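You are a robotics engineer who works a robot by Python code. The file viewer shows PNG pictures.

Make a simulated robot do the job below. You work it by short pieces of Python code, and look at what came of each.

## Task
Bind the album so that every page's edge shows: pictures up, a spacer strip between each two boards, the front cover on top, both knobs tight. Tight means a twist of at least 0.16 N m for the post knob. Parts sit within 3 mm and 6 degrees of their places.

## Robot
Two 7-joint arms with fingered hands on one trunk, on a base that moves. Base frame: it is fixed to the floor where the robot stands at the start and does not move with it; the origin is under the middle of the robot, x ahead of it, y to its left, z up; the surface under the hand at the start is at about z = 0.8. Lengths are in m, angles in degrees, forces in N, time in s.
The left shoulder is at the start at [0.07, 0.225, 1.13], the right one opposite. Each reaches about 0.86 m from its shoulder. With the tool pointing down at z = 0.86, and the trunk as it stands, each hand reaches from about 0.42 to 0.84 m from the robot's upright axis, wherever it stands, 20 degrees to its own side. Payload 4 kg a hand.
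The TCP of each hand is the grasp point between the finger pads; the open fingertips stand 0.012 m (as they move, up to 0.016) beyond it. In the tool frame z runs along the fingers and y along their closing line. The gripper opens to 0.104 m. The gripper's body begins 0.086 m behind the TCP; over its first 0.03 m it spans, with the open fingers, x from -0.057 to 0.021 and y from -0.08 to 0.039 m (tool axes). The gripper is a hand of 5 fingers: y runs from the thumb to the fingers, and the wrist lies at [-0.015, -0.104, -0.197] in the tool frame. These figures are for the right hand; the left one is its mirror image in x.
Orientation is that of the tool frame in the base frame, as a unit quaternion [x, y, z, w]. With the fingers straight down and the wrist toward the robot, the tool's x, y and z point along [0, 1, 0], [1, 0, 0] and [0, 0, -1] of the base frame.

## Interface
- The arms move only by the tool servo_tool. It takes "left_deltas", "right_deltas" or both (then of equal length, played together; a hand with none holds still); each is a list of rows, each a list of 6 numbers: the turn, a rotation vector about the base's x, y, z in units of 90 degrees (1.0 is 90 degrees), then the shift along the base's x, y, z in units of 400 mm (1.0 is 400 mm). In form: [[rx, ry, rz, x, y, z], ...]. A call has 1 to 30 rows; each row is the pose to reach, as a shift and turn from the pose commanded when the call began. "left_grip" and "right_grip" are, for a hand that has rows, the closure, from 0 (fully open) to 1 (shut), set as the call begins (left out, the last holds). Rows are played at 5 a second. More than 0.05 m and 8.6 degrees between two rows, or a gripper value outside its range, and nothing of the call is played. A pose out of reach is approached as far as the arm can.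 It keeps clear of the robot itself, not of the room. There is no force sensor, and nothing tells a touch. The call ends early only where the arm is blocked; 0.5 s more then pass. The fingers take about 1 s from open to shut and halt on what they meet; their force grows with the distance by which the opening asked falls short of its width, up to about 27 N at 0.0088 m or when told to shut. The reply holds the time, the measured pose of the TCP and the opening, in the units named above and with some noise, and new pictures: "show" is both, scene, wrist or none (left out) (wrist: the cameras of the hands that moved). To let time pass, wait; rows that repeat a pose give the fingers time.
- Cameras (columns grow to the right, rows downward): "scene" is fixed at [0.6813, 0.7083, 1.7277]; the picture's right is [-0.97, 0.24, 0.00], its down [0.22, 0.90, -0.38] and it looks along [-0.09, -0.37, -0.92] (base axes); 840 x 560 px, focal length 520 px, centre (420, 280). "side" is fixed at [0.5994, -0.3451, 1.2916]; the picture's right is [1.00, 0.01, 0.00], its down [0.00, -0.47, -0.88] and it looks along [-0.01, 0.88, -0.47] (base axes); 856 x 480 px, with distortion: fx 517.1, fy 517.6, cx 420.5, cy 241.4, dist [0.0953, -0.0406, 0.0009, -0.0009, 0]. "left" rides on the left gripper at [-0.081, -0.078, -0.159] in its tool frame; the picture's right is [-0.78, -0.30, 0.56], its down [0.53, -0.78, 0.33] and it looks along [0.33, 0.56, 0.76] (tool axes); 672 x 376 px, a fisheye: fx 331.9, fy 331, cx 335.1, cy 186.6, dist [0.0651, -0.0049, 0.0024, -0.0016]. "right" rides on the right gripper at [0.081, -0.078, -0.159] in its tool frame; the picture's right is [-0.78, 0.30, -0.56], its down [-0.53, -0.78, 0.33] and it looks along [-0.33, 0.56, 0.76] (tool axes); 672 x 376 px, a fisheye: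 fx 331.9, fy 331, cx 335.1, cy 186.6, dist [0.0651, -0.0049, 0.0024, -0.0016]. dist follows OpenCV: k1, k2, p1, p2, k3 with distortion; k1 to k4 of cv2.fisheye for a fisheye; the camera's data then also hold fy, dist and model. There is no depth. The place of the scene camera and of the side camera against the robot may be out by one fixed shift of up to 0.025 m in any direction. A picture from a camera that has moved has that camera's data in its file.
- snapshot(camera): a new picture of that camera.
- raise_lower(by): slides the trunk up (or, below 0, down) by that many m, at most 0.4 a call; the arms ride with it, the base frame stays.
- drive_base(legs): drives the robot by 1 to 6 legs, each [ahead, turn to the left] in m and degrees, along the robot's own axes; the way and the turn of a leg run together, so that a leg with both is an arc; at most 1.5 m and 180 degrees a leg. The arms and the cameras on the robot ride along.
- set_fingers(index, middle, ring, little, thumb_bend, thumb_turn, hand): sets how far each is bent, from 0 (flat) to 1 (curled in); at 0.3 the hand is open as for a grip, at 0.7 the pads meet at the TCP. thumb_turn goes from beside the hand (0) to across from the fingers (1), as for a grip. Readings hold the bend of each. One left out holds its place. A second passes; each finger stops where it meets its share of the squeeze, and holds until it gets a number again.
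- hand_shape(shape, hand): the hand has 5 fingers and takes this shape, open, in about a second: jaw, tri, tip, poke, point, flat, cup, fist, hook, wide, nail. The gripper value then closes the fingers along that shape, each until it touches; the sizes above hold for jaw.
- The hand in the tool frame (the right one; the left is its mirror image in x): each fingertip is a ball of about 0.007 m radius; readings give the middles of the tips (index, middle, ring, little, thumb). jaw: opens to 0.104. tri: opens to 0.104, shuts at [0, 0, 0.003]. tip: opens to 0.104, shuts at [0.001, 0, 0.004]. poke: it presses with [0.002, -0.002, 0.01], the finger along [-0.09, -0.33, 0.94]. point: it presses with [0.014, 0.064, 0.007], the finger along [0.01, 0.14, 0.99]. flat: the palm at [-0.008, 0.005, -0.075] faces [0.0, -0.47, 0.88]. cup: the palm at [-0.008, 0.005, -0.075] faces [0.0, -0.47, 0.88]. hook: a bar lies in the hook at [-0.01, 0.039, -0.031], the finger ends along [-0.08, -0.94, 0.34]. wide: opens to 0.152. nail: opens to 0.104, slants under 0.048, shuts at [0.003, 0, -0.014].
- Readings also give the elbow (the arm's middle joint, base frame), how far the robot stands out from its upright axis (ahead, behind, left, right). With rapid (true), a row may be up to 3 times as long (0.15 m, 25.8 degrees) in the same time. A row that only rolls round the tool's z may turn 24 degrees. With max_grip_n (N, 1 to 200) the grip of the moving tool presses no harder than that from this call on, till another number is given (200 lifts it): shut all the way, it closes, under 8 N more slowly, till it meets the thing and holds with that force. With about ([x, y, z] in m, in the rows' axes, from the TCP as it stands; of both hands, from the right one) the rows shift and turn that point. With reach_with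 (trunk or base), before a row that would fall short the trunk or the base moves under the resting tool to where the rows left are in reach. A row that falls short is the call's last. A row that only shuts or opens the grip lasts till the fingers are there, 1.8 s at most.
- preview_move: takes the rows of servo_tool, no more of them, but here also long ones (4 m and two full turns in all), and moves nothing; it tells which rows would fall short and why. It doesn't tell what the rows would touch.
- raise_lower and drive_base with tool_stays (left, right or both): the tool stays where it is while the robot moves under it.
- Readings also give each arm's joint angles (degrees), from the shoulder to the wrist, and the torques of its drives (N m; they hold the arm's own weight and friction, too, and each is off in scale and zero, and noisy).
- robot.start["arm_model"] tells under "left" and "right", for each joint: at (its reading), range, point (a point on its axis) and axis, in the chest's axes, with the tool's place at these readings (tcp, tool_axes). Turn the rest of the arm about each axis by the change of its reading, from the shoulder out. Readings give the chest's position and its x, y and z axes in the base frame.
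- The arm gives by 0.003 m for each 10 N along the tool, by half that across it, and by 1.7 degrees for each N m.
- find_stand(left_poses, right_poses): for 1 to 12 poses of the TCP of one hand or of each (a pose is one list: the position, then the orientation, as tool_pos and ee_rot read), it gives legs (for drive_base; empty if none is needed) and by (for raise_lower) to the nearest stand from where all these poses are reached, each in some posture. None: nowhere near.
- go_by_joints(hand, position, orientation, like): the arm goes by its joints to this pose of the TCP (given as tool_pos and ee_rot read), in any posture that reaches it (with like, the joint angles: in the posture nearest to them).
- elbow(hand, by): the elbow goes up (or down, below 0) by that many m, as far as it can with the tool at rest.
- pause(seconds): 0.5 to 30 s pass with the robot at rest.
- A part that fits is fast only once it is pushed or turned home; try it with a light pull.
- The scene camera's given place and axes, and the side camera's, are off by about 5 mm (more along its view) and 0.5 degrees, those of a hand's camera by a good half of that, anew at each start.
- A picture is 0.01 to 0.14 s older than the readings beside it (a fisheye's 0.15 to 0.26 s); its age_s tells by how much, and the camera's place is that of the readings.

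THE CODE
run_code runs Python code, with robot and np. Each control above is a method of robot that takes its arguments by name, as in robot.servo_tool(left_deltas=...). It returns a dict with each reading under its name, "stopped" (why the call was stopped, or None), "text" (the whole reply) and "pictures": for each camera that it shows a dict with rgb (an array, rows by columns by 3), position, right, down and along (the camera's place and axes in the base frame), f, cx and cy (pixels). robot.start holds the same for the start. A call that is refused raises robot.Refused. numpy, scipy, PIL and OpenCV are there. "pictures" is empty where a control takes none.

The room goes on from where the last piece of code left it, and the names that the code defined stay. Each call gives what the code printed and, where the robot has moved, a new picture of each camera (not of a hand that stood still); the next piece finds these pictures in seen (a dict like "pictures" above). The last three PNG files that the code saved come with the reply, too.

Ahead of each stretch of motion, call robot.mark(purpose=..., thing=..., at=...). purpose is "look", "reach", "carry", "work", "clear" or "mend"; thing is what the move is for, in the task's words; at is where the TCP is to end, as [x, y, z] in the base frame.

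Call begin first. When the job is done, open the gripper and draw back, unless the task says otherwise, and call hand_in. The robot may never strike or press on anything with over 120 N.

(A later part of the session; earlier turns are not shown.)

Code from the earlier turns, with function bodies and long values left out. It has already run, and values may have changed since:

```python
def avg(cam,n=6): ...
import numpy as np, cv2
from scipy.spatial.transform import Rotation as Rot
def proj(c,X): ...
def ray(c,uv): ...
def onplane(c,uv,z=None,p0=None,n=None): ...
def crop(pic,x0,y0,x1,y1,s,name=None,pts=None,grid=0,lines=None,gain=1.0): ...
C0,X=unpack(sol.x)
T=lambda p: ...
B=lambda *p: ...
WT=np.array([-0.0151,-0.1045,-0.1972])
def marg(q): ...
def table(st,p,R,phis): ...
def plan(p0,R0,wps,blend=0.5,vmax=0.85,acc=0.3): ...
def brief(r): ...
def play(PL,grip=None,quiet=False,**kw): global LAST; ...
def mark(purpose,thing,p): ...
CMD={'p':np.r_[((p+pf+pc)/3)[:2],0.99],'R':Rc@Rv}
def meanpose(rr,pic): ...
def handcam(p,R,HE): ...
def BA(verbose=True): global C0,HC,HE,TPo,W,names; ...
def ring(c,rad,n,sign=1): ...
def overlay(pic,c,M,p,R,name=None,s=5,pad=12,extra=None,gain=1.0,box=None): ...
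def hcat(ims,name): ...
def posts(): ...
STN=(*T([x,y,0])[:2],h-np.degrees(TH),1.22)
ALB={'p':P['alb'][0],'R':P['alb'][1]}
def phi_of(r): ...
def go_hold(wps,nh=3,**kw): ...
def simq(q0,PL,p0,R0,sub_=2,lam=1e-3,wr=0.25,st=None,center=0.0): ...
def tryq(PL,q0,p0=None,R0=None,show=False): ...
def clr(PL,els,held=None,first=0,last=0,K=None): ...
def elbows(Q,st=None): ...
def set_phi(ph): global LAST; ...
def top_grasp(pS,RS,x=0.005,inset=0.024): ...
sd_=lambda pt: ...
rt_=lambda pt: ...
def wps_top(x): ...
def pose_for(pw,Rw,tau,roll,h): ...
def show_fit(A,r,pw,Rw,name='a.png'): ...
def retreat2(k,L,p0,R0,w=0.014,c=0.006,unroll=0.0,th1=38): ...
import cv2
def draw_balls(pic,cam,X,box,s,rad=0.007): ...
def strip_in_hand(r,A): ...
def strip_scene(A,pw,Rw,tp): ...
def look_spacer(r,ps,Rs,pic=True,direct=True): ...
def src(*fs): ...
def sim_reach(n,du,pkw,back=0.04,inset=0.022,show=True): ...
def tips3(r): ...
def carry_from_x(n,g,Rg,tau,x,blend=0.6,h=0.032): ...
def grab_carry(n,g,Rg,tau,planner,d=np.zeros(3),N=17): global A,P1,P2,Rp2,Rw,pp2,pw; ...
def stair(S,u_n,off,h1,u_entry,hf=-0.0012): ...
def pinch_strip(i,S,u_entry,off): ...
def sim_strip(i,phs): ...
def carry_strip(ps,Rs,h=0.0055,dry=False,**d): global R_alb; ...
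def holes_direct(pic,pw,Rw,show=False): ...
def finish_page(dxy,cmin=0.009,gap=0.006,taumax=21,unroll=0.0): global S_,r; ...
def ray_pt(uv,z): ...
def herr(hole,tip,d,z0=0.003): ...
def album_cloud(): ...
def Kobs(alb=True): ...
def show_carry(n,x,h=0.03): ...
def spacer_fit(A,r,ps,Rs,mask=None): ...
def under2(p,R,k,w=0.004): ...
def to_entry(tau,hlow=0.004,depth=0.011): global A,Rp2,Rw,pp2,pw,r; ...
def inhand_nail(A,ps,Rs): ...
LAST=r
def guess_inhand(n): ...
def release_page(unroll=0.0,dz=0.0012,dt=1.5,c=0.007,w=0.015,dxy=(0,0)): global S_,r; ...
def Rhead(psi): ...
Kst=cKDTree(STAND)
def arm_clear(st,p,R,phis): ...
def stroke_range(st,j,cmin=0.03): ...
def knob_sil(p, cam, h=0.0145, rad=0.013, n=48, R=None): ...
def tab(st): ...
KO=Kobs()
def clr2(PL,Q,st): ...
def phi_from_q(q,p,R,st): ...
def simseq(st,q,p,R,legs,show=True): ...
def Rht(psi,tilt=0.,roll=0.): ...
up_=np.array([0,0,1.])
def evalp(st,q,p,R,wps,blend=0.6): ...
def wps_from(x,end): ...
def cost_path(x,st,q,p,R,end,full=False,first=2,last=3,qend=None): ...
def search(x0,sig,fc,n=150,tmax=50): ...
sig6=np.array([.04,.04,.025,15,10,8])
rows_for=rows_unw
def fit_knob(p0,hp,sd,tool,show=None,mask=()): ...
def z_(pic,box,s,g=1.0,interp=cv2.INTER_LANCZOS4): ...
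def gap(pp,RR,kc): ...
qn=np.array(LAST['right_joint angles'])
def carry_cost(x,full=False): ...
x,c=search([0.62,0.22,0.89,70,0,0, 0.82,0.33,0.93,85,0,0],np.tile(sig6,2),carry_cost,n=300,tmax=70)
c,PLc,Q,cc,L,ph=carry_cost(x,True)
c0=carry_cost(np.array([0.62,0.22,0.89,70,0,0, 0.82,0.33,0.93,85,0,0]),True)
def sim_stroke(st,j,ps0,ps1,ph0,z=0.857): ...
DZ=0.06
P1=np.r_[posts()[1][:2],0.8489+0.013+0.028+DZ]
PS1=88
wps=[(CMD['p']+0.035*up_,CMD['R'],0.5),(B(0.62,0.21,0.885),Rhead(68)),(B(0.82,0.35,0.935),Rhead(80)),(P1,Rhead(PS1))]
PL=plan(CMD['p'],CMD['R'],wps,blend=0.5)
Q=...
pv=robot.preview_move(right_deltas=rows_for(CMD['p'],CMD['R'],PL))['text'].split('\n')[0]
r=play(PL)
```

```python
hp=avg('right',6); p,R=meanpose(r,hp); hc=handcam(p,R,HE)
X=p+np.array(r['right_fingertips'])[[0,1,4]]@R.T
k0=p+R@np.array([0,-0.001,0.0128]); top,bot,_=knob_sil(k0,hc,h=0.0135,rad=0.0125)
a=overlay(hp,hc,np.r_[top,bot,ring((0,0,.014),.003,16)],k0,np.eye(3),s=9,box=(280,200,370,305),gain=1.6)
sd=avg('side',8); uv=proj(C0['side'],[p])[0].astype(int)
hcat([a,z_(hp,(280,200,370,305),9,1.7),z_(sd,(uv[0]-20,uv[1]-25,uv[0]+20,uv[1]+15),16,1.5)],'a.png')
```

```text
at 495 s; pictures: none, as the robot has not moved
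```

View /workdir/runs/start0/a.png

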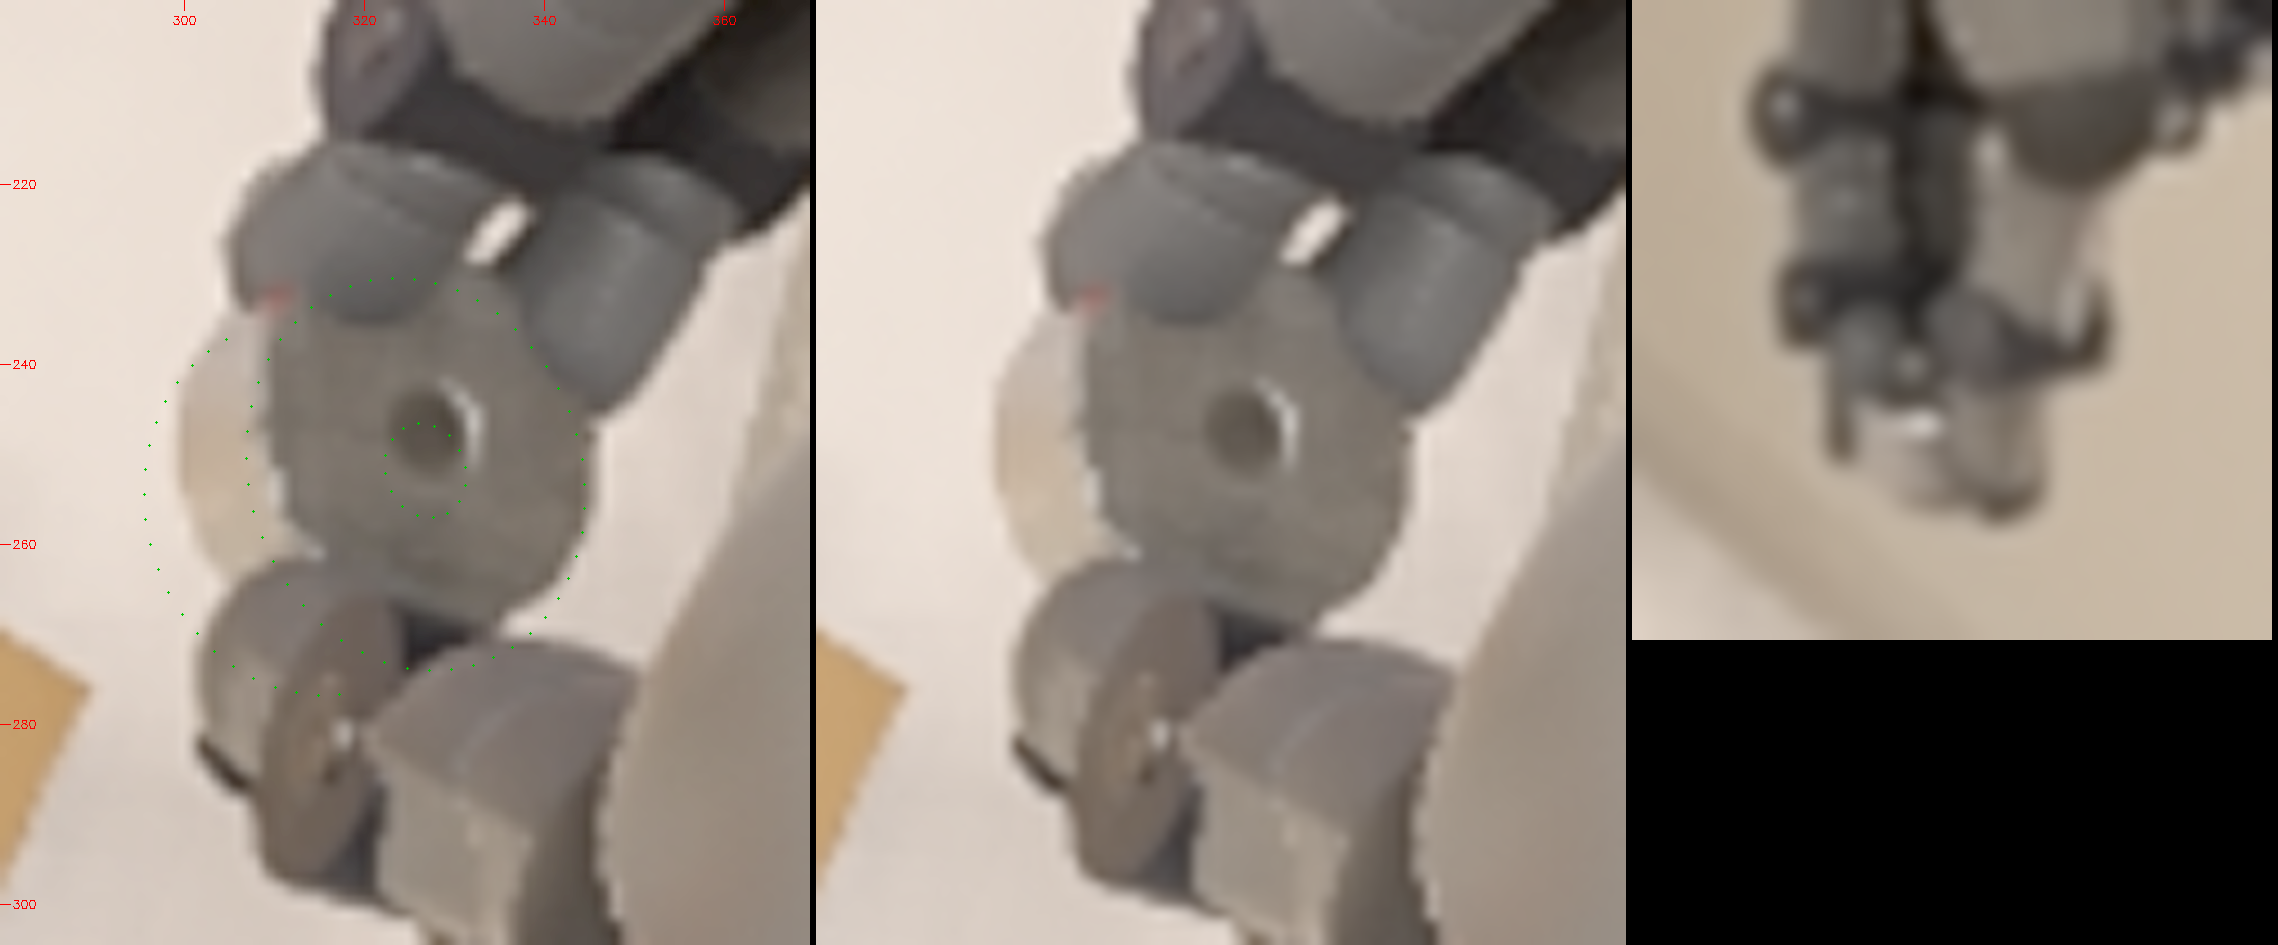

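```python
f9=lambda X_,Y_:(280+(X_+.5)/9-.5,200+(Y_+.5)/9-.5)
topP=np.array([f9(*a) for a in [(597,450),(588,520),(555,580),(505,610),(495,280),(592,425)]])
chP=np.array([f9(*a) for a in [(262,390),(272,490),(312,552),(270,345)]])
botP=np.array([f9(*a) for a in [(178,440),(195,355),(228,312),(195,530),(228,580),(182,490),(183,390)]])
holeP=np.array(f9(432,431))
tc=handcam(np.zeros(3),np.eye(3),HE)
tt=np.linspace(0,2*np.pi,360,endpoint=False); ce=np.c_[np.cos(tt),np.sin(tt),0*tt]
def kfit(topP,chP,botP,holeP,z0=None,sz=0.003):
    def model(x):
        Rk=Rot.from_rotvec([x[3],x[4],0]).as_matrix(); f=lambda rad,dz: proj(tc,x[:3]+(rad*ce+[0,0,dz])@Rk.T)
        return f(0.0127,0.0006),f(0.0124,0.0004),f(0.0127,0.0134),proj(tc,[x[:3]])[0]
    def res_(x):
        a,b,c,h=model(x); d=lambda P,C: np.array([np.linalg.norm(C-q,axis=1).min() for q in P])
        return np.r_[d(topP,a)/0.4,d(chP,b)/0.6,d(botP,c)/0.4,(h-holeP)/0.4,(x[2]-(-0.0012 if z0 is None else z0))/sz]
    from scipy.optimize import least_squares as lsq
    s=lsq(res_,np.array([0,0.001,-0.001,0,0]),x_scale=[.001,.001,.001,.05,.05],diff_step=None); return s.x,np.sqrt(np.mean(s.fun**2))
for z0,sz in ((-0.0012,0.01),(-0.0012,1e-4),(0.004,1e-4),(-0.005,1e-4)):
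    x_,e_=kfit(topP,chP,botP,holeP,z0,sz); print('top centre mm',np.round(x_[:3]*1000,1),'tilt',np.round(np.degrees(x_[3:]),1),round(e_,2))
ims=[draw_balls(hp,hc,X,(280,200,370,305),7,rad=0.007)]
for z0 in (-0.0012,0.004):
    x_,e_=kfit(topP,chP,botP,holeP,z0,1e-4); Rk=R@Rot.from_rotvec([x_[3],x_[4],0]).as_matrix(); pk=p+R@x_[:3]
    ims.append(overlay(sd,C0['side'],np.r_[ring((0,0,0),.013,30),ring((0,0,.014),.013,30)],pk,Rk,s=18,box=(uv[0]-16,uv[1]-20,uv[0]+16,uv[1]+16),gain=1.5))
ims.append(draw_balls(sd,C0['side'],X,(uv[0]-16,uv[1]-20,uv[0]+16,uv[1]+16),18))
hcat(ims,'b.png')
```

```text
top centre mm [-3.4  5.   6.1] tilt [-5.6 -2.6] 1.11
top centre mm [ 0.2  2.1 -1.1] tilt [-2.6 -4.1] 2.27
top centre mm [-2.3  4.2  4. ] tilt [-4.4 -3.2] 1.21
top centre mm [ 2.1  0.7 -4.8] tilt [ 1.4 -5.9] 3.26
at 495 s; pictures: none, as the robot has not moved
```

View /workdir/runs/start0/b.png

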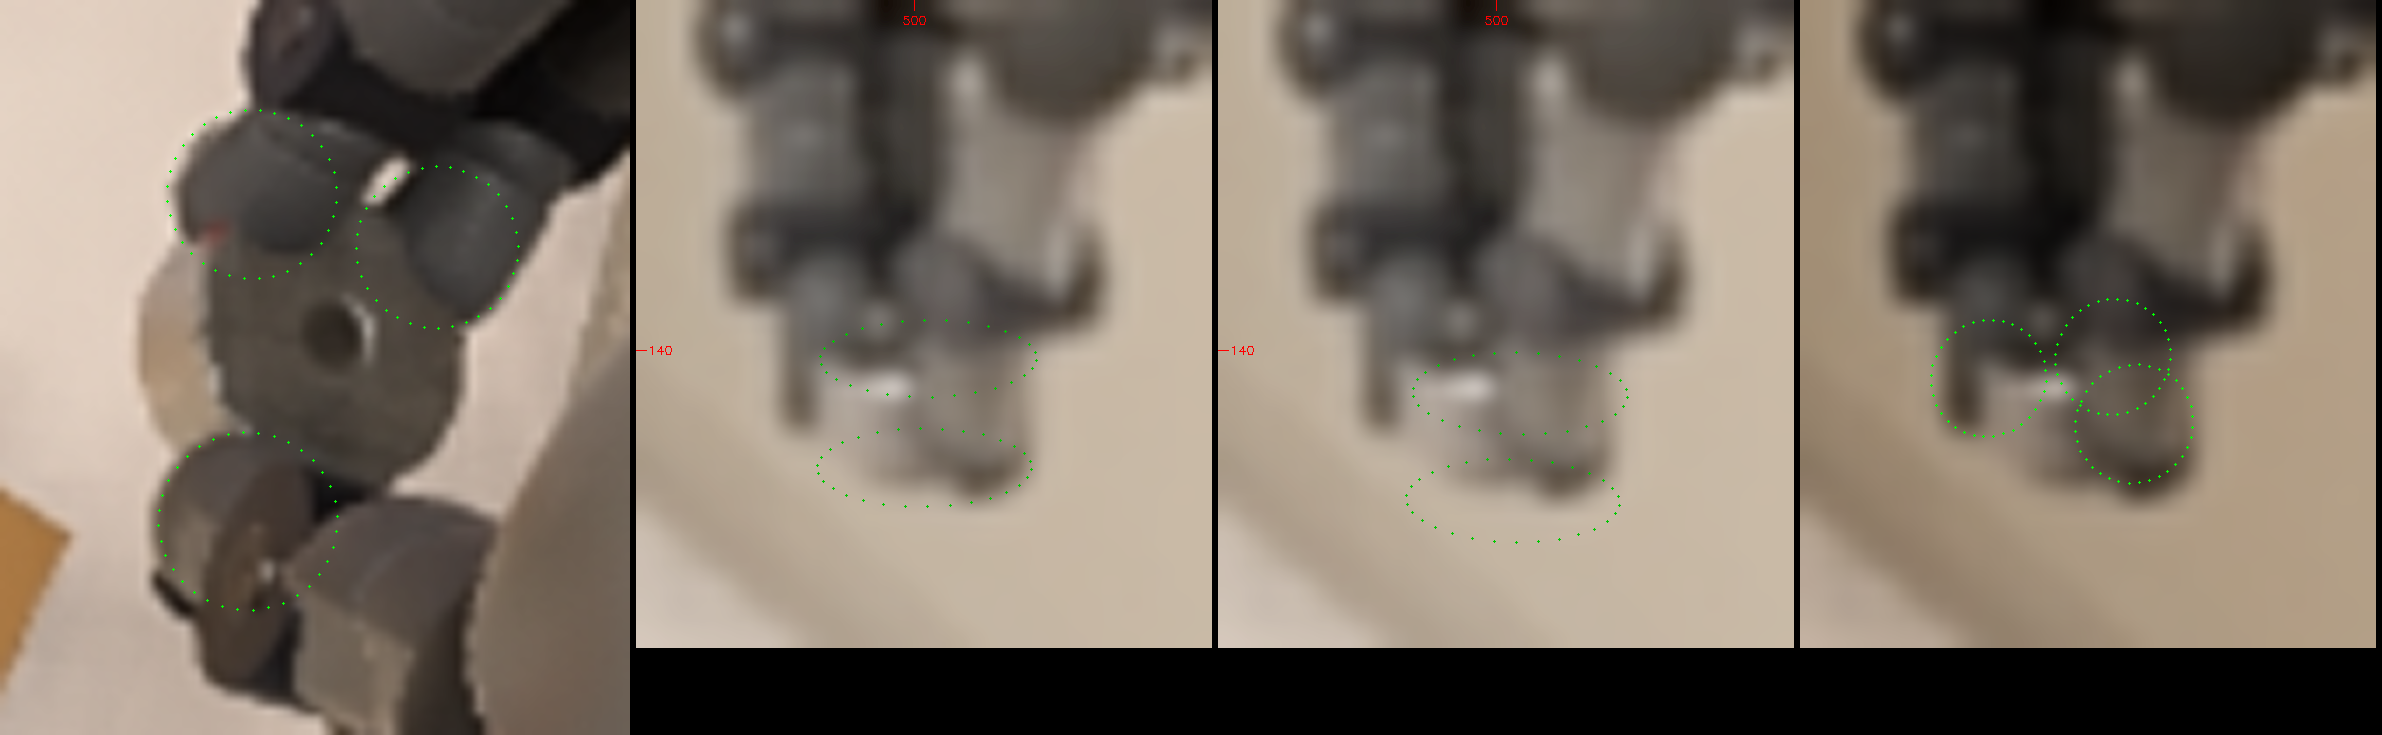

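```python
mark('carry','first post knob',np.r_[posts()[1][:2],0.858])
r=play([(CMD['p'],CMD['R'])]*2,max_grip_n=10); tips3(r)
hp=avg('right',4); p,R=meanpose(r,hp); hc=handcam(p,R,HE)
X=p+np.array(r['right_fingertips'])[[0,1,4]]@R.T
k0=p+R@np.array([0,-0.001,0.0128]); top,bot,_=knob_sil(k0,hc,h=0.0135,rad=0.0125)
a=overlay(hp,hc,np.r_[top,bot,ring((0,0,.014),.003,16)],k0,np.eye(3),s=9,box=(280,200,370,305),gain=1.6)
sd=avg('side',6); uv=proj(C0['side'],[p])[0].astype(int)
hcat([a,z_(sd,(uv[0]-20,uv[1]-25,uv[0]+20,uv[1]+15),16,1.5)],'a.png')
```

```text
t 495.9 stop None tcp [0.9258 0.5362 0.9492] err mm [-1.9  1.2 -0.7] deg [-0.2  0.3  0. ] w 0.0168 q [ 63.  29. -24.  42.  67. -82. -59.] elbow [0.662 0.297 1.102] chest z 1.2197
tips [[8.7, 10.4, 2.8], [-10.4, 13.7, 2.9], [0.8, -16.6, 1.2]] roll -10 pitch 3 [0.67, 0.65, 1.0, 1.0, 0.62, 1.0]
at 496 s; pictures: scene, side, a.png
```

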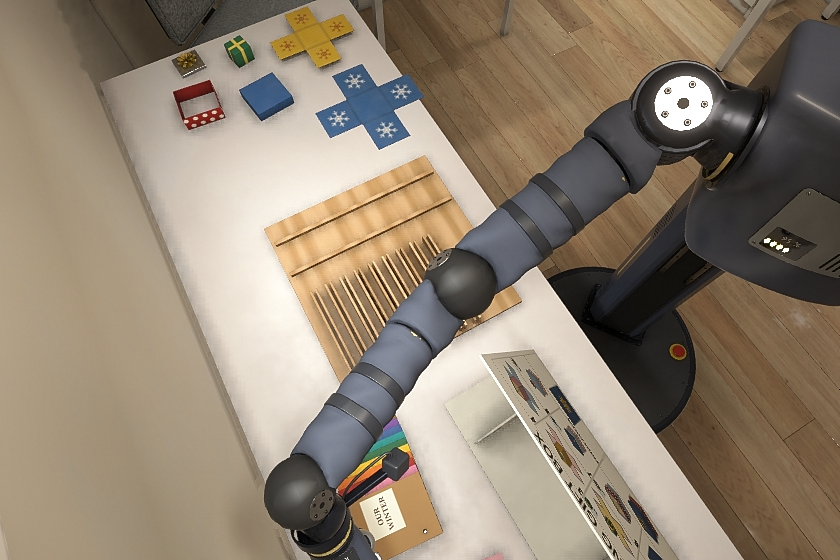

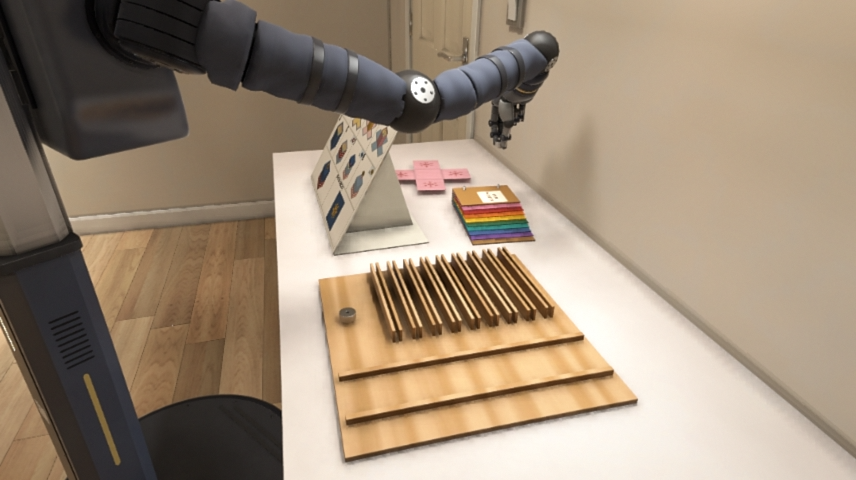

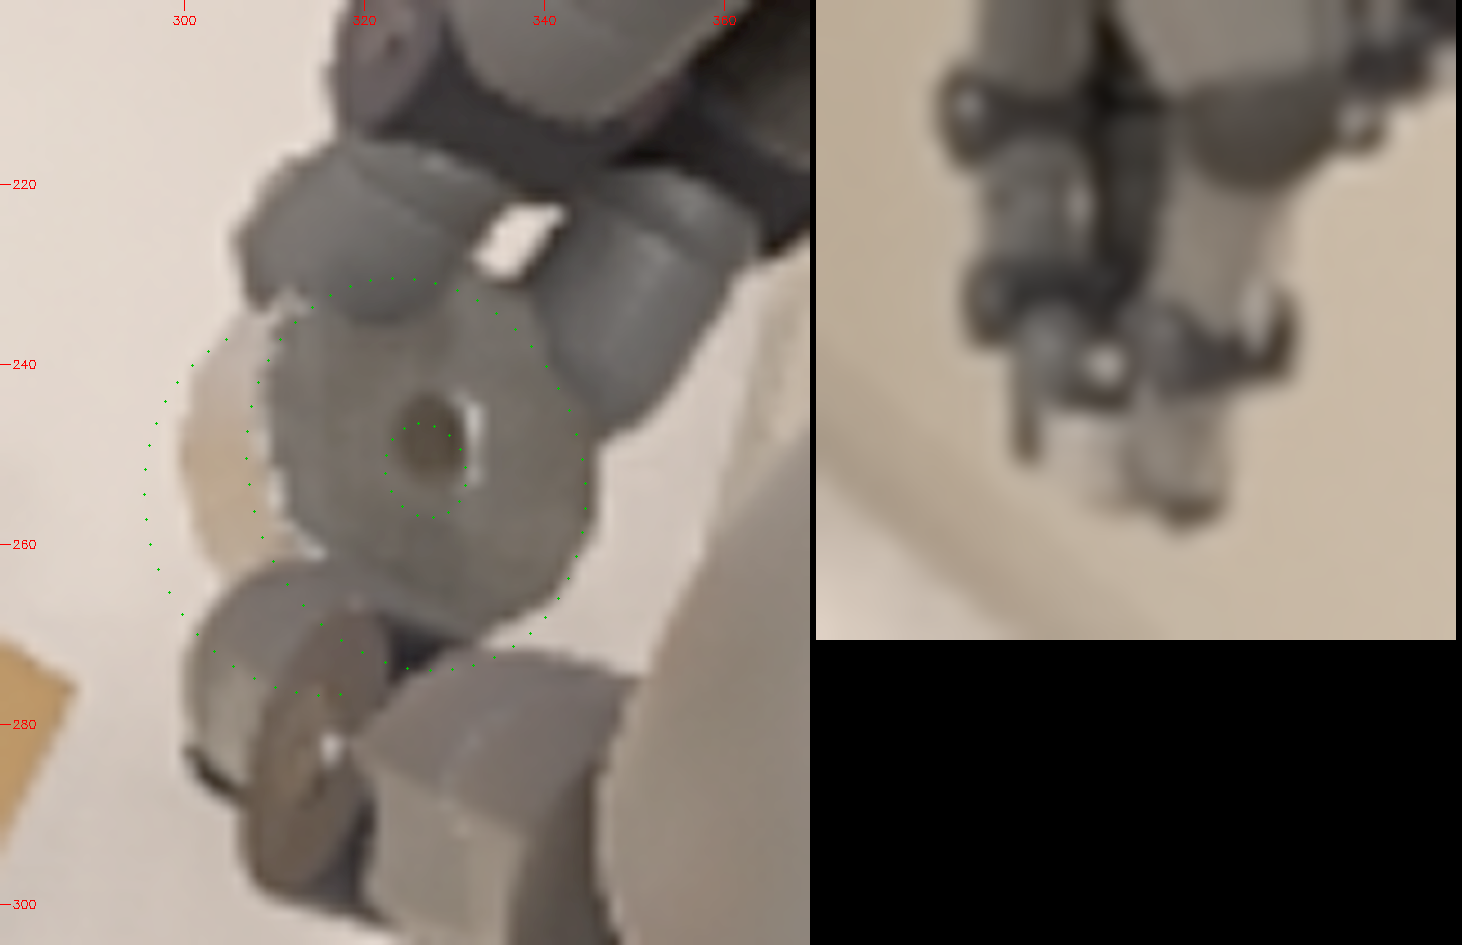

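```python
mark('carry','first post knob',np.r_[posts()[1][:2],0.858])
r=set_phi(92); tips3(r)
r=robot.raise_lower(by=-0.06); LAST=r
STN=(STN[0],STN[1],STN[2],STN[3]-0.06); CMD['p']=CMD['p']-0.06*up_
brief(r); tips3(r); print('phi',phi_of(r), r['right_joint torques'])
hp=avg('right',8); sd=avg('side',12); p,R=meanpose(r,hp); hc=handcam(p,R,HE); print(T(p))
uv=proj(C0['side'],[p])[0].astype(int)
hcat([crop(hp,200,170,380,320,6,pts=proj(hc,np.array(posts())),grid=20,gain=1.3),crop(sd,uv[0]-45,uv[1]-20,uv[0]+20,uv[1]+35,16,pts=proj(C0['side'],np.array(posts())),grid=10)],'a.png')
```

```text
1 rows, joint margin 41 {}
t 497.8 stop None tcp [0.9256 0.5371 0.9491] err mm [-2.1  2.1 -0.8] deg [ 0.   0.1 -0.2] w 0.0172 q [ 81.  40. -85.  42. 117. -63. -60.] elbow [0.681 0.259 1.179] chest z 1.2188
by 0.083 phi 88.0
tips [[8.7, 10.4, 2.8], [-9.3, 14.7, 2.9], [0.2, -17.9, 1.8]] roll -13 pitch 2 [0.68, 0.65, 1.0, 1.0, 0.62, 1.0]
t 499.1 stop None tcp [0.9275 0.5365 0.8889] err mm [-0.2  1.5 -1. ] deg [-0.1  0.2 -0.1] w 0.0172 q [ 82.  40. -87.  42. 120. -62. -60.] elbow [0.68  0.261 1.123] chest z 1.1591
tips [[8.7, 10.4, 2.8], [-9.3, 14.7, 2.9], [0.2, -17.9, 1.8]] roll -13 pitch 2 [0.68, 0.65, 1.0, 1.0, 0.62, 1.0]
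phi 90.0 [14.47, 0.37, 6.71, -0.36, 0.65, 0.38, -0.08]
[0.9269 0.5365 0.8892]
at 499 s; pictures: scene, right, left, side
```

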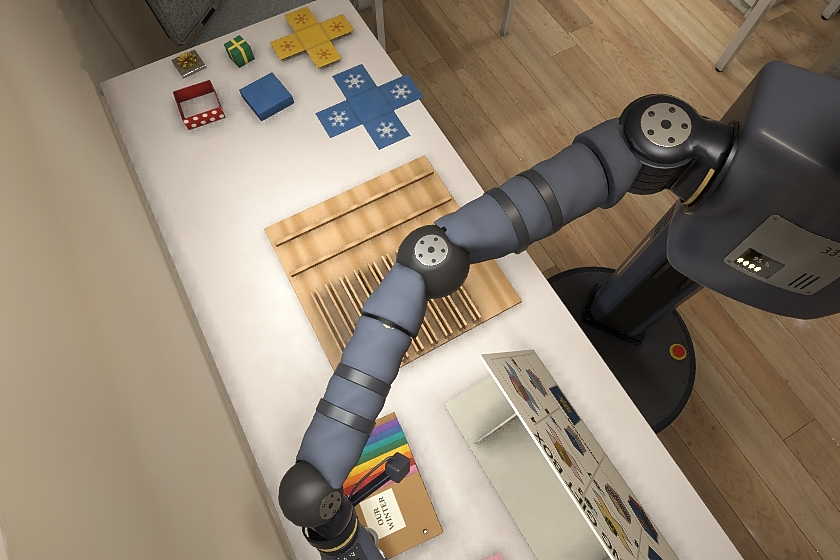

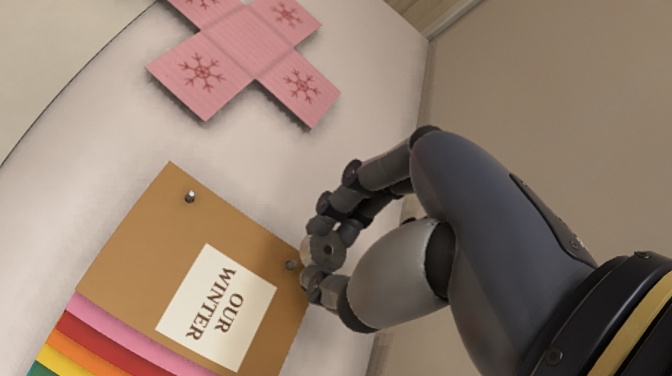

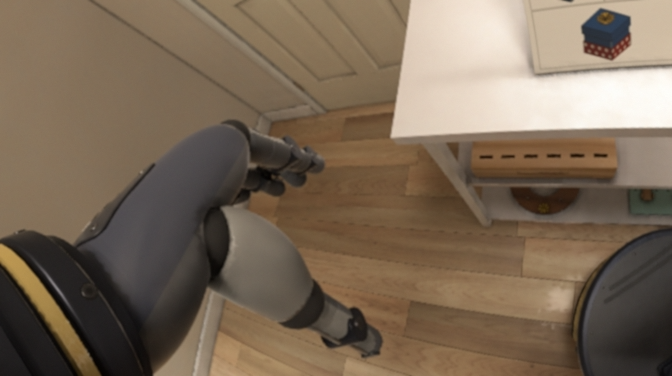

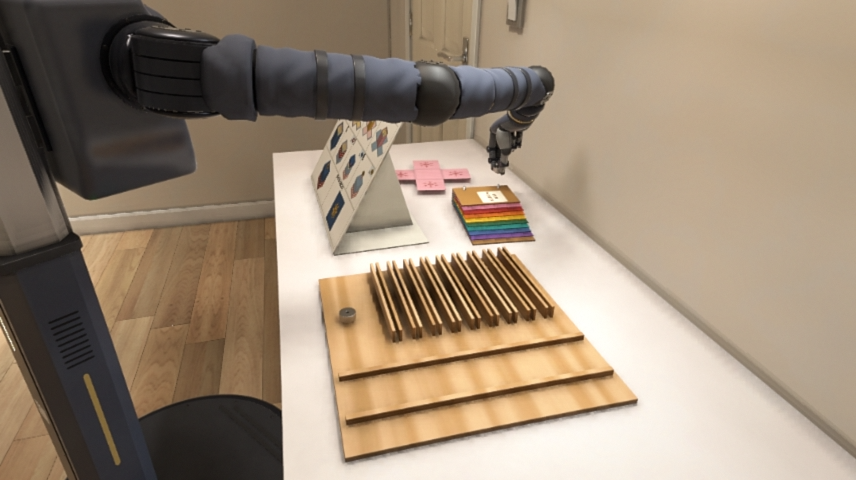

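View /workdir/runs/start0/a.png

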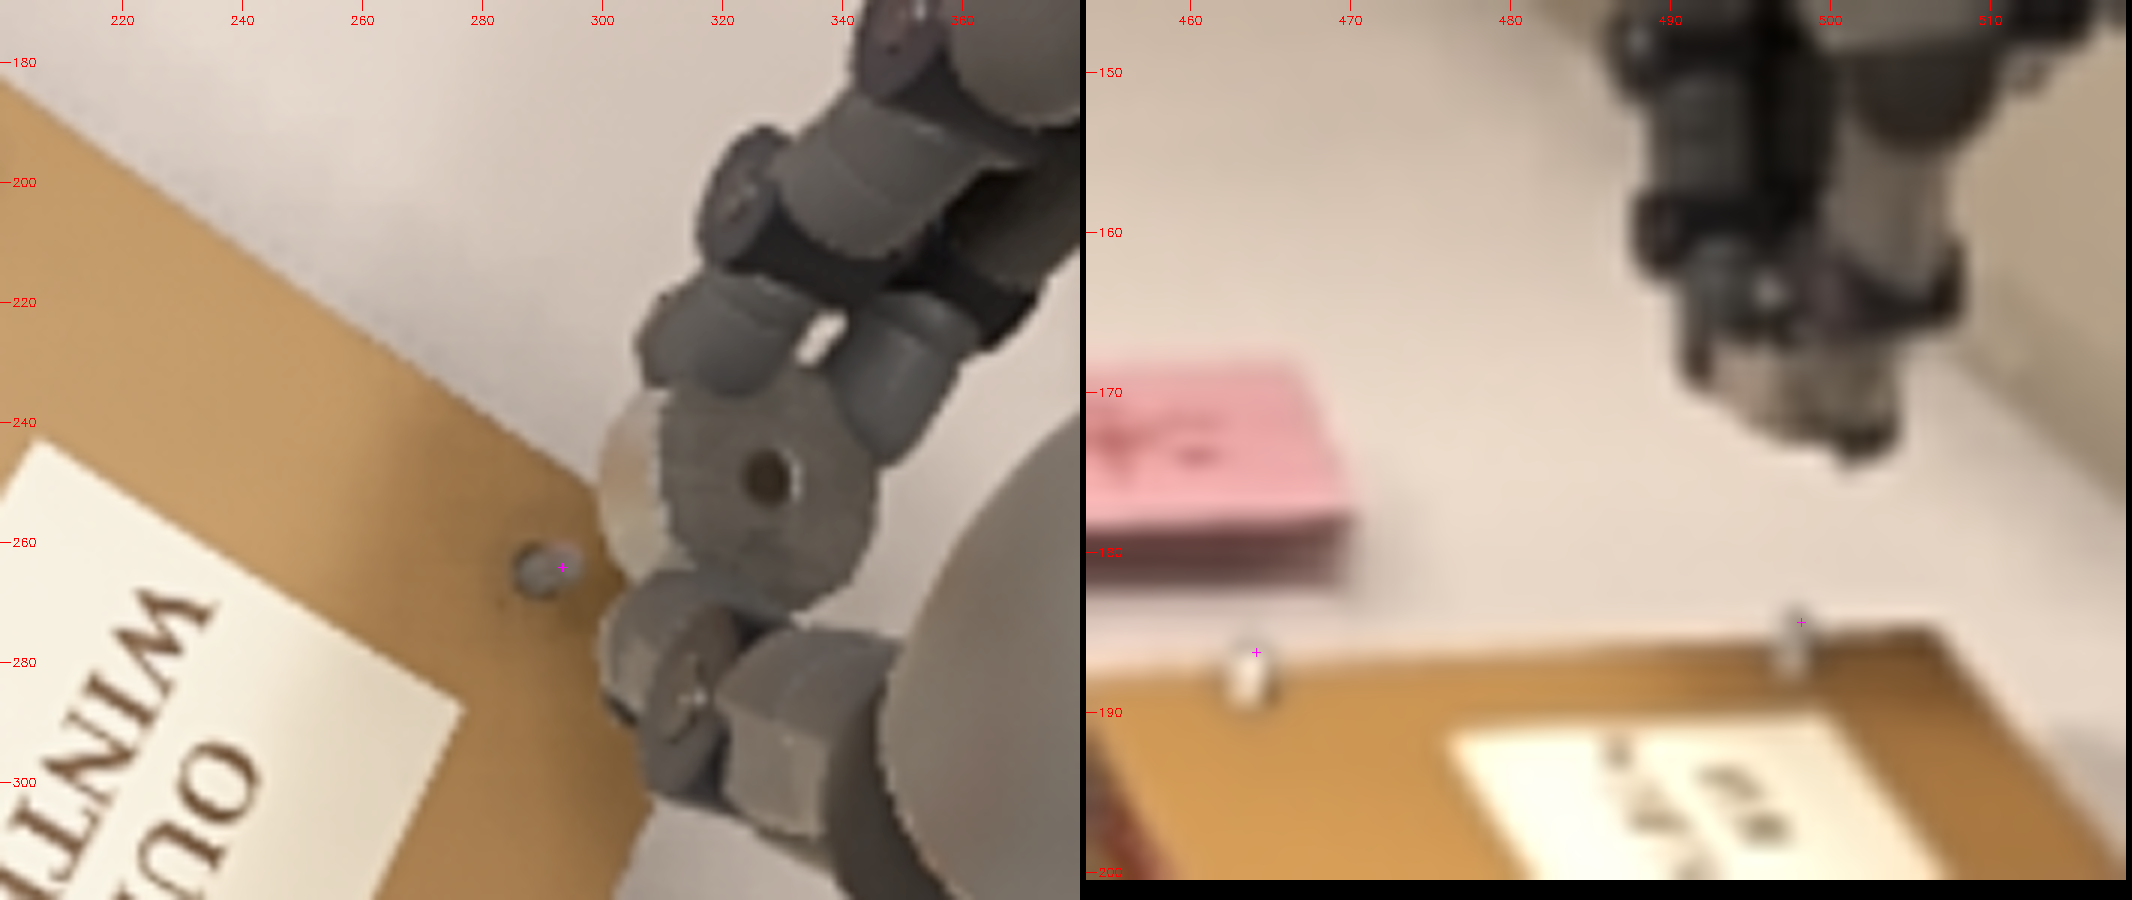

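```python
def knob_top(px,z0): 
    d=ray(tc,np.array([px]))[0]; return tc['position']+d*(z0-tc['position'][2])/d[2]
hpx=(327.6,249.4)
for z0 in (-0.005,-0.003,-0.001,0.001,0.003):
    kt=knob_top(hpx,z0); w=p+R@kt; c=C0['side']; dn=c['position']-w; dn[2]=0; dn/=np.linalg.norm(dn)
    print(z0,np.round(kt*1000,1),'side centre',np.round(proj(c,[w])[0]+[-.4,-.2],1),'near top',np.round(proj(c,[w+0.0125*dn])[0,1]-.2,1),'near bottom',np.round(proj(c,[w+0.0125*dn-0.014*up_])[0,1]-.2,1),'vs post mm',np.round(T(w-posts()[1])*1000,1))
pp=onplane(hc,np.array([[293.6,263.4]]),z=0.8485)[0]; print('post by hand cam',T(pp),T(posts()[1]))
g=sd['rgbf'].mean(2); print(np.round(g[160:177,490:506]).astype(int))
kt=knob_top(hpx,-0.0015)
M=np.r_[ring((0,0,0),.012,48),ring((0,0,0),.0035,16),ring((0,0,.013),.0125,48)]
hcat([overlay(hp,hc,M,p+R@kt,R,s=12,box=(275,218,355,282),gain=1.5),z_(hp,(275,218,355,282),12,1.5)],'a.png')
```

```text
-0.005 [ 2.  -1.3 -5. ] side centre [498.3 164.9] near top 166.8 near bottom 172.7 vs post mm [-2.9  0.3 46.6]
-0.003 [ 1.  -0.3 -3. ] side centre [498.5 165.6] near top 167.5 near bottom 173.4 vs post mm [-1.8  1.2 44.6]
-0.001 [ 0.   0.6 -1. ] side centre [498.7 166.3] near top 168.2 near bottom 174.1 vs post mm [-0.8  2.1 42.6]
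0.001 [-1.   1.6  1. ] side centre [498.9 166.9] near top 168.8 near bottom 174.7 vs post mm [ 0.2  3.1 40.6]
0.003 [-2.   2.5  3. ] side centre [499.1 167.6] near top 169.5 near bottom 175.4 vs post mm [ 1.3  4.  38.6]
post by hand cam [0.9274 0.5352 0.8485] [0.9277 0.535  0.8476]
[[ 50  30  31  37  35  26  23  24  40  51  79  95  99  96  88  87]
 [ 40  36  63  73  60  43  30  36  49  57  74  78  92  93  87  86]
 [ 45  58  70  70  56  48  49  47  53  58  63  58  71  84  84  87]
 [100  78  78  80  65  64  90  68  55  63  70  53  45  58  70  82]
 [159  98  74  71  59  65 106  84  55  63  71  55  40  37  45  56]
 [175 104  71  66  53  48  60  48  46  58  66  56  42  35  35  37]
 [179 105  69  70  54  43  46  41  66  69  59  54  46  44  51  64]
 [182 102  68  98  93  78  86  58  67  80  69  65  66  72  91 123]
 [184  98  61 116 136 131 130 103  98  94  85  81  79  85 113 150]
 [203 123  78 122 140 142 133 109  95  92  90  86  78  87 121 170]
 [214 182 140 138 140 141 130 103  87  88  95  88  85 101 117 176]
 [216 215 207 189 162 141 125 107  88  83  92  88  89 104 111 179]
 [215 216 216 213 198 154 124 106  86  71  73  71  75  74  94 184]
 [216 215 215 216 216 205 183 144 121 108  88  54  50  55 109 192]
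 [217 216 216 215 216 217 216 212 211 208 170  99  94 120 173 203]
 [217 217 216 216 216 216 216 216 216 218 206 173 185 203 208 206]
 [217 217 216 216 216 215 215 213 213 214 214 210 212 214 211 207]]
at 499 s; pictures: a.png
```

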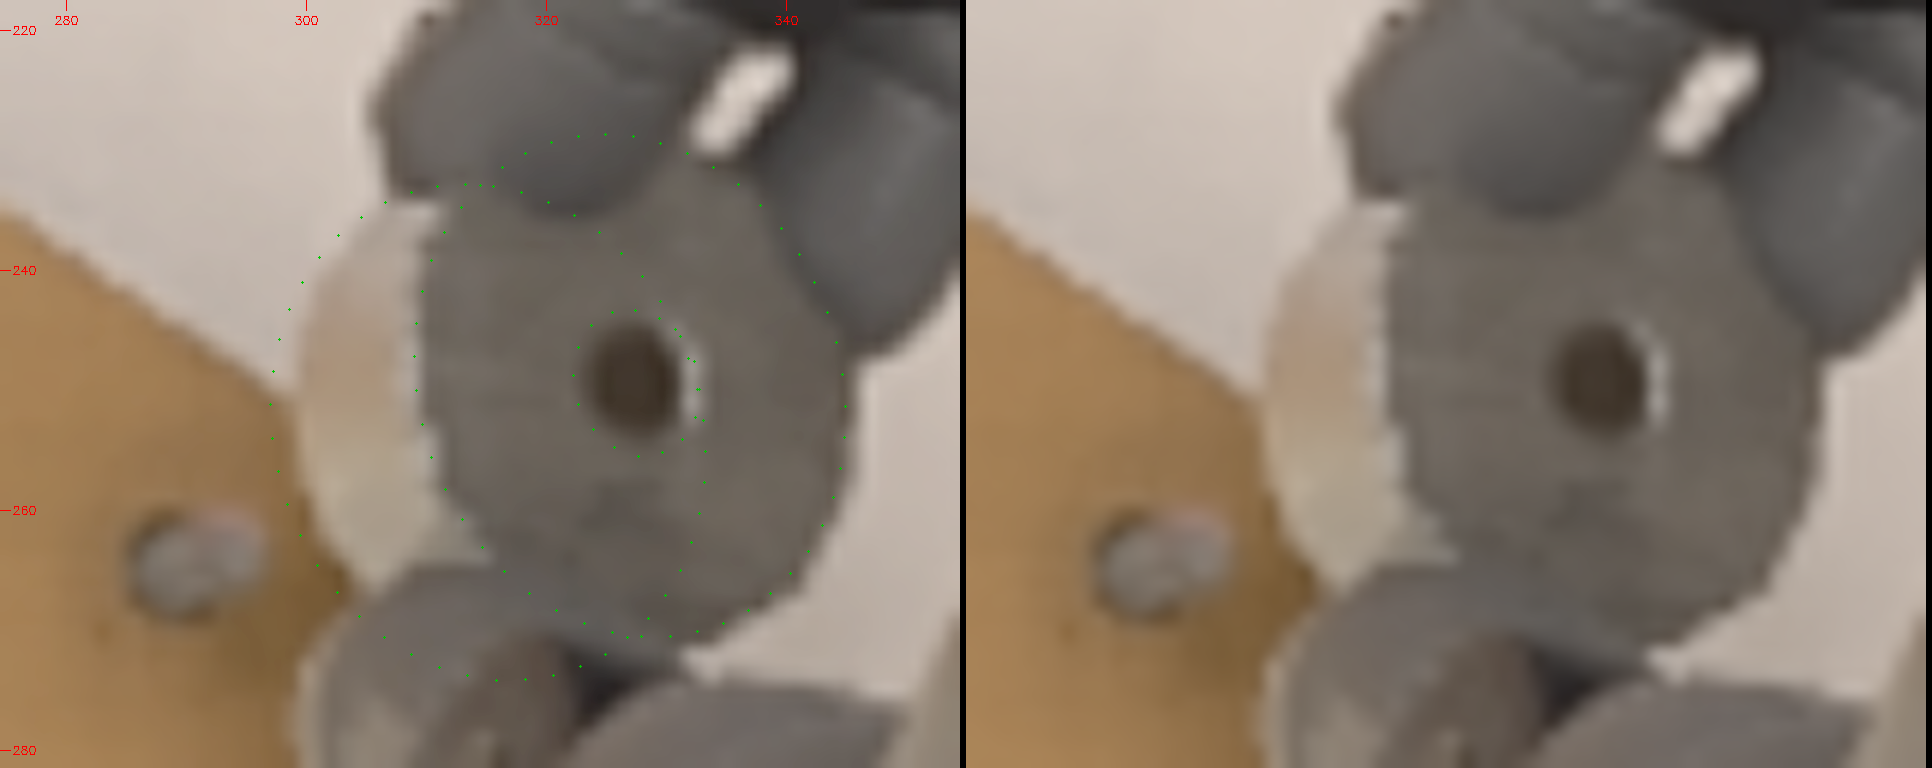

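View /workdir/runs/start0/a.png

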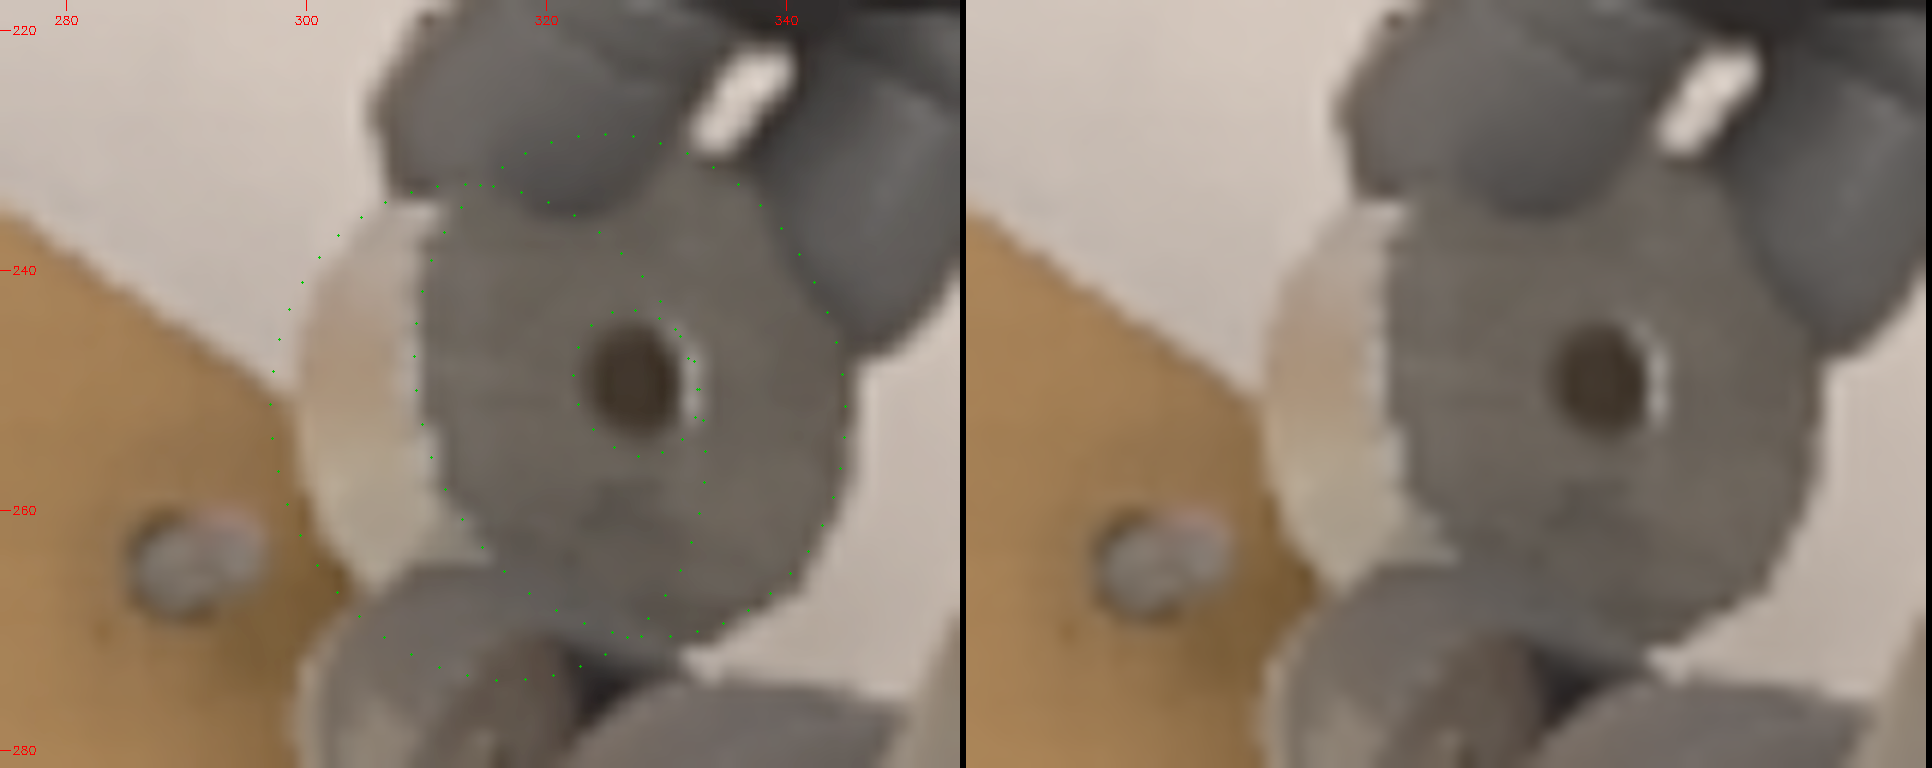

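```python
from scipy.optimize import least_squares as lsq
from scipy.ndimage import map_coordinates as mc
ZC=0.8425
def hpass(im,s1=1.0,s2=5.0):
    g=np.log(im.astype(np.float32).mean(2)+8); return cv2.GaussianBlur(g,(0,0),s1)-cv2.GaussianBlur(g,(0,0),s2)
HM=np.zeros((376,672),np.uint8); cv2.fillPoly(HM,[np.array([[290,376],[290,300],[288,245],[296,205],[330,150],[420,110],[672,110],[672,376]])],1)
def cover_ref(hp,p,R):
    hc=handcam(p,R,HE); gx,gy=np.meshgrid(np.arange(-0.069,0.0691,0.0007),np.arange(-0.088,0.0161,0.0007))
    X=np.c_[gx.ravel(),gy.ravel(),0*gx.ravel()]@ALB['R'].T+np.r_[ALB['p'][:2],ZC]
    for q in posts(): X=X[np.linalg.norm((X-q)[:,:2],axis=1)>0.019]
    uv=proj(hc,X); ok=(uv[:,0]>8)&(uv[:,0]<664)&(uv[:,1]>8)&(uv[:,1]<368); X,uv=X[ok],uv[ok]; ok=HM[uv[:,1].astype(int),uv[:,0].astype(int)]==0; X,uv=X[ok],uv[ok]
    h=hpass(hp['rgbf']); gm=np.hypot(cv2.Sobel(h,cv2.CV_32F,1,0),cv2.Sobel(h,cv2.CV_32F,0,1)); ok=mc(gm,uv.T[::-1],order=1)>0.12
    X,uv=X[ok],uv[ok]; return dict(X=X,vals={s:mc(hpass(hp['rgbf'],s,5*s),uv.T[::-1],order=1) for s in (2.5,1.0)})
def track(hp,p,R,ref,srot=0.3,syaw=0.3,sp=0.003):
    x=np.zeros(7)
    for s in (2.5,1.0):
        h=hpass(hp['rgbf'],s,5*s); pose=lambda x:(p+x[:3]*1e-3,Rot.from_rotvec(np.radians(x[3:6])).as_matrix()@R)
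        uv=proj(handcam(*pose(x),HE),ref['X']); ok=(uv[:,0]>8)&(uv[:,0]<664)&(uv[:,1]>8)&(uv[:,1]<368); u2=np.clip(uv,0,[671,375]).astype(int); ok&=HM[u2[:,1],u2[:,0]]==0
        Xs,vs=ref['X'][ok],ref['vals'][s][ok]; sc_=0.03*np.sqrt(len(vs)/150)
        def res_(x):
            d=(mc(h,proj(handcam(*pose(x),HE),Xs).T[::-1],order=1,mode='nearest')*(1+x[6])-vs); d=np.sign(d)*0.05*np.sqrt(np.log1p((d/0.05)**2))
            return np.r_[d/sc_,x[:3]*1e-3/sp,x[3:5]/srot,x[5]/syaw,x[6]/0.2]
        x=lsq(res_,x,diff_step=None,jac=lambda x:np.array([(res_(x+0.05*e)-res_(x-0.05*e))/0.1 for e in np.eye(7)]).T,max_nfev=30).x
    print('track: n',len(vs),'shift mm',np.round(T(x[:3]),2),'rot',np.round(T(x[3:6]),2),'corr %.2f'%np.corrcoef(mc(h,proj(handcam(*pose(x),HE),Xs).T[::-1],order=1),vs)[0,1])
    return pose(x)
REF=cover_ref(hp,p,R); PREF=np.r_[pp[:2],0.8489]     # the far post in the frame of this reference picture
print(len(REF['X'])); track(hp,p+np.array([.001,-.001,.001]),R,REF)
KT=knob_top(hpx,-0.0033); KB=KT+[0,0,0.0148]
Rw=Rhead(88); p_des=PREF+0.003*up_-Rw@KB
tgt=p_des+0.5*(CMD['p']-p); print(T(p_des),T(tgt))
r=go_hold([(tgt,Rw,0.2)],nh=3); tips3(r); print(r['right_joint torques'])
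hp=avg('right',8); p,R=meanpose(r,hp); pt,Rt=track(hp,p,R,REF); print('knob bottom - post tip mm',np.round(T(pt+Rt@KB-PREF)*1000,2))
sd=avg('side',10); uv=proj(C0['side'],[p])[0].astype(int)
hcat([overlay(hp,handcam(p,R,HE),M,p+R@KT,R,s=9,box=(275,210,360,295),gain=1.5),crop(sd,uv[0]-45,uv[1]-20,uv[0]+20,uv[1]+25,16,pts=proj(C0['side'],np.array(posts())),grid=10)],'a.png')
```

```text
7589
track: n 7589 shift mm [-0.7   1.22 -0.99] rot [ 0.01 -0.   -0.  ] corr 1.00
[0.9286 0.5357 0.8634] [0.929  0.5349 0.8637]
t 500.7 stop None tcp [0.9265 0.5362 0.8619] err mm [-2.4  1.3 -1.8] deg [-0.1  0.2 -0.1] w 0.0172 q [ 79.  38. -86.  39. 120. -61. -63.] elbow [0.68  0.268 1.108] chest z 1.159
tips [[8.7, 10.4, 2.8], [-9.3, 14.7, 2.9], [0.2, -17.9, 1.8]] roll -13 pitch 2 [0.68, 0.65, 1.0, 1.0, 0.62, 1.0]
[15.24, 1.57, 5.9, 0.3, 0.66, 0.28, -0.01]
track: n 6994 shift mm [ 0.98 -0.35  1.46] rot [ 0.04  0.01 -0.05] corr 0.99
knob bottom - post tip mm [-0.69  0.52  2.55]
at 501 s; pictures: scene, right, side, a.png
```

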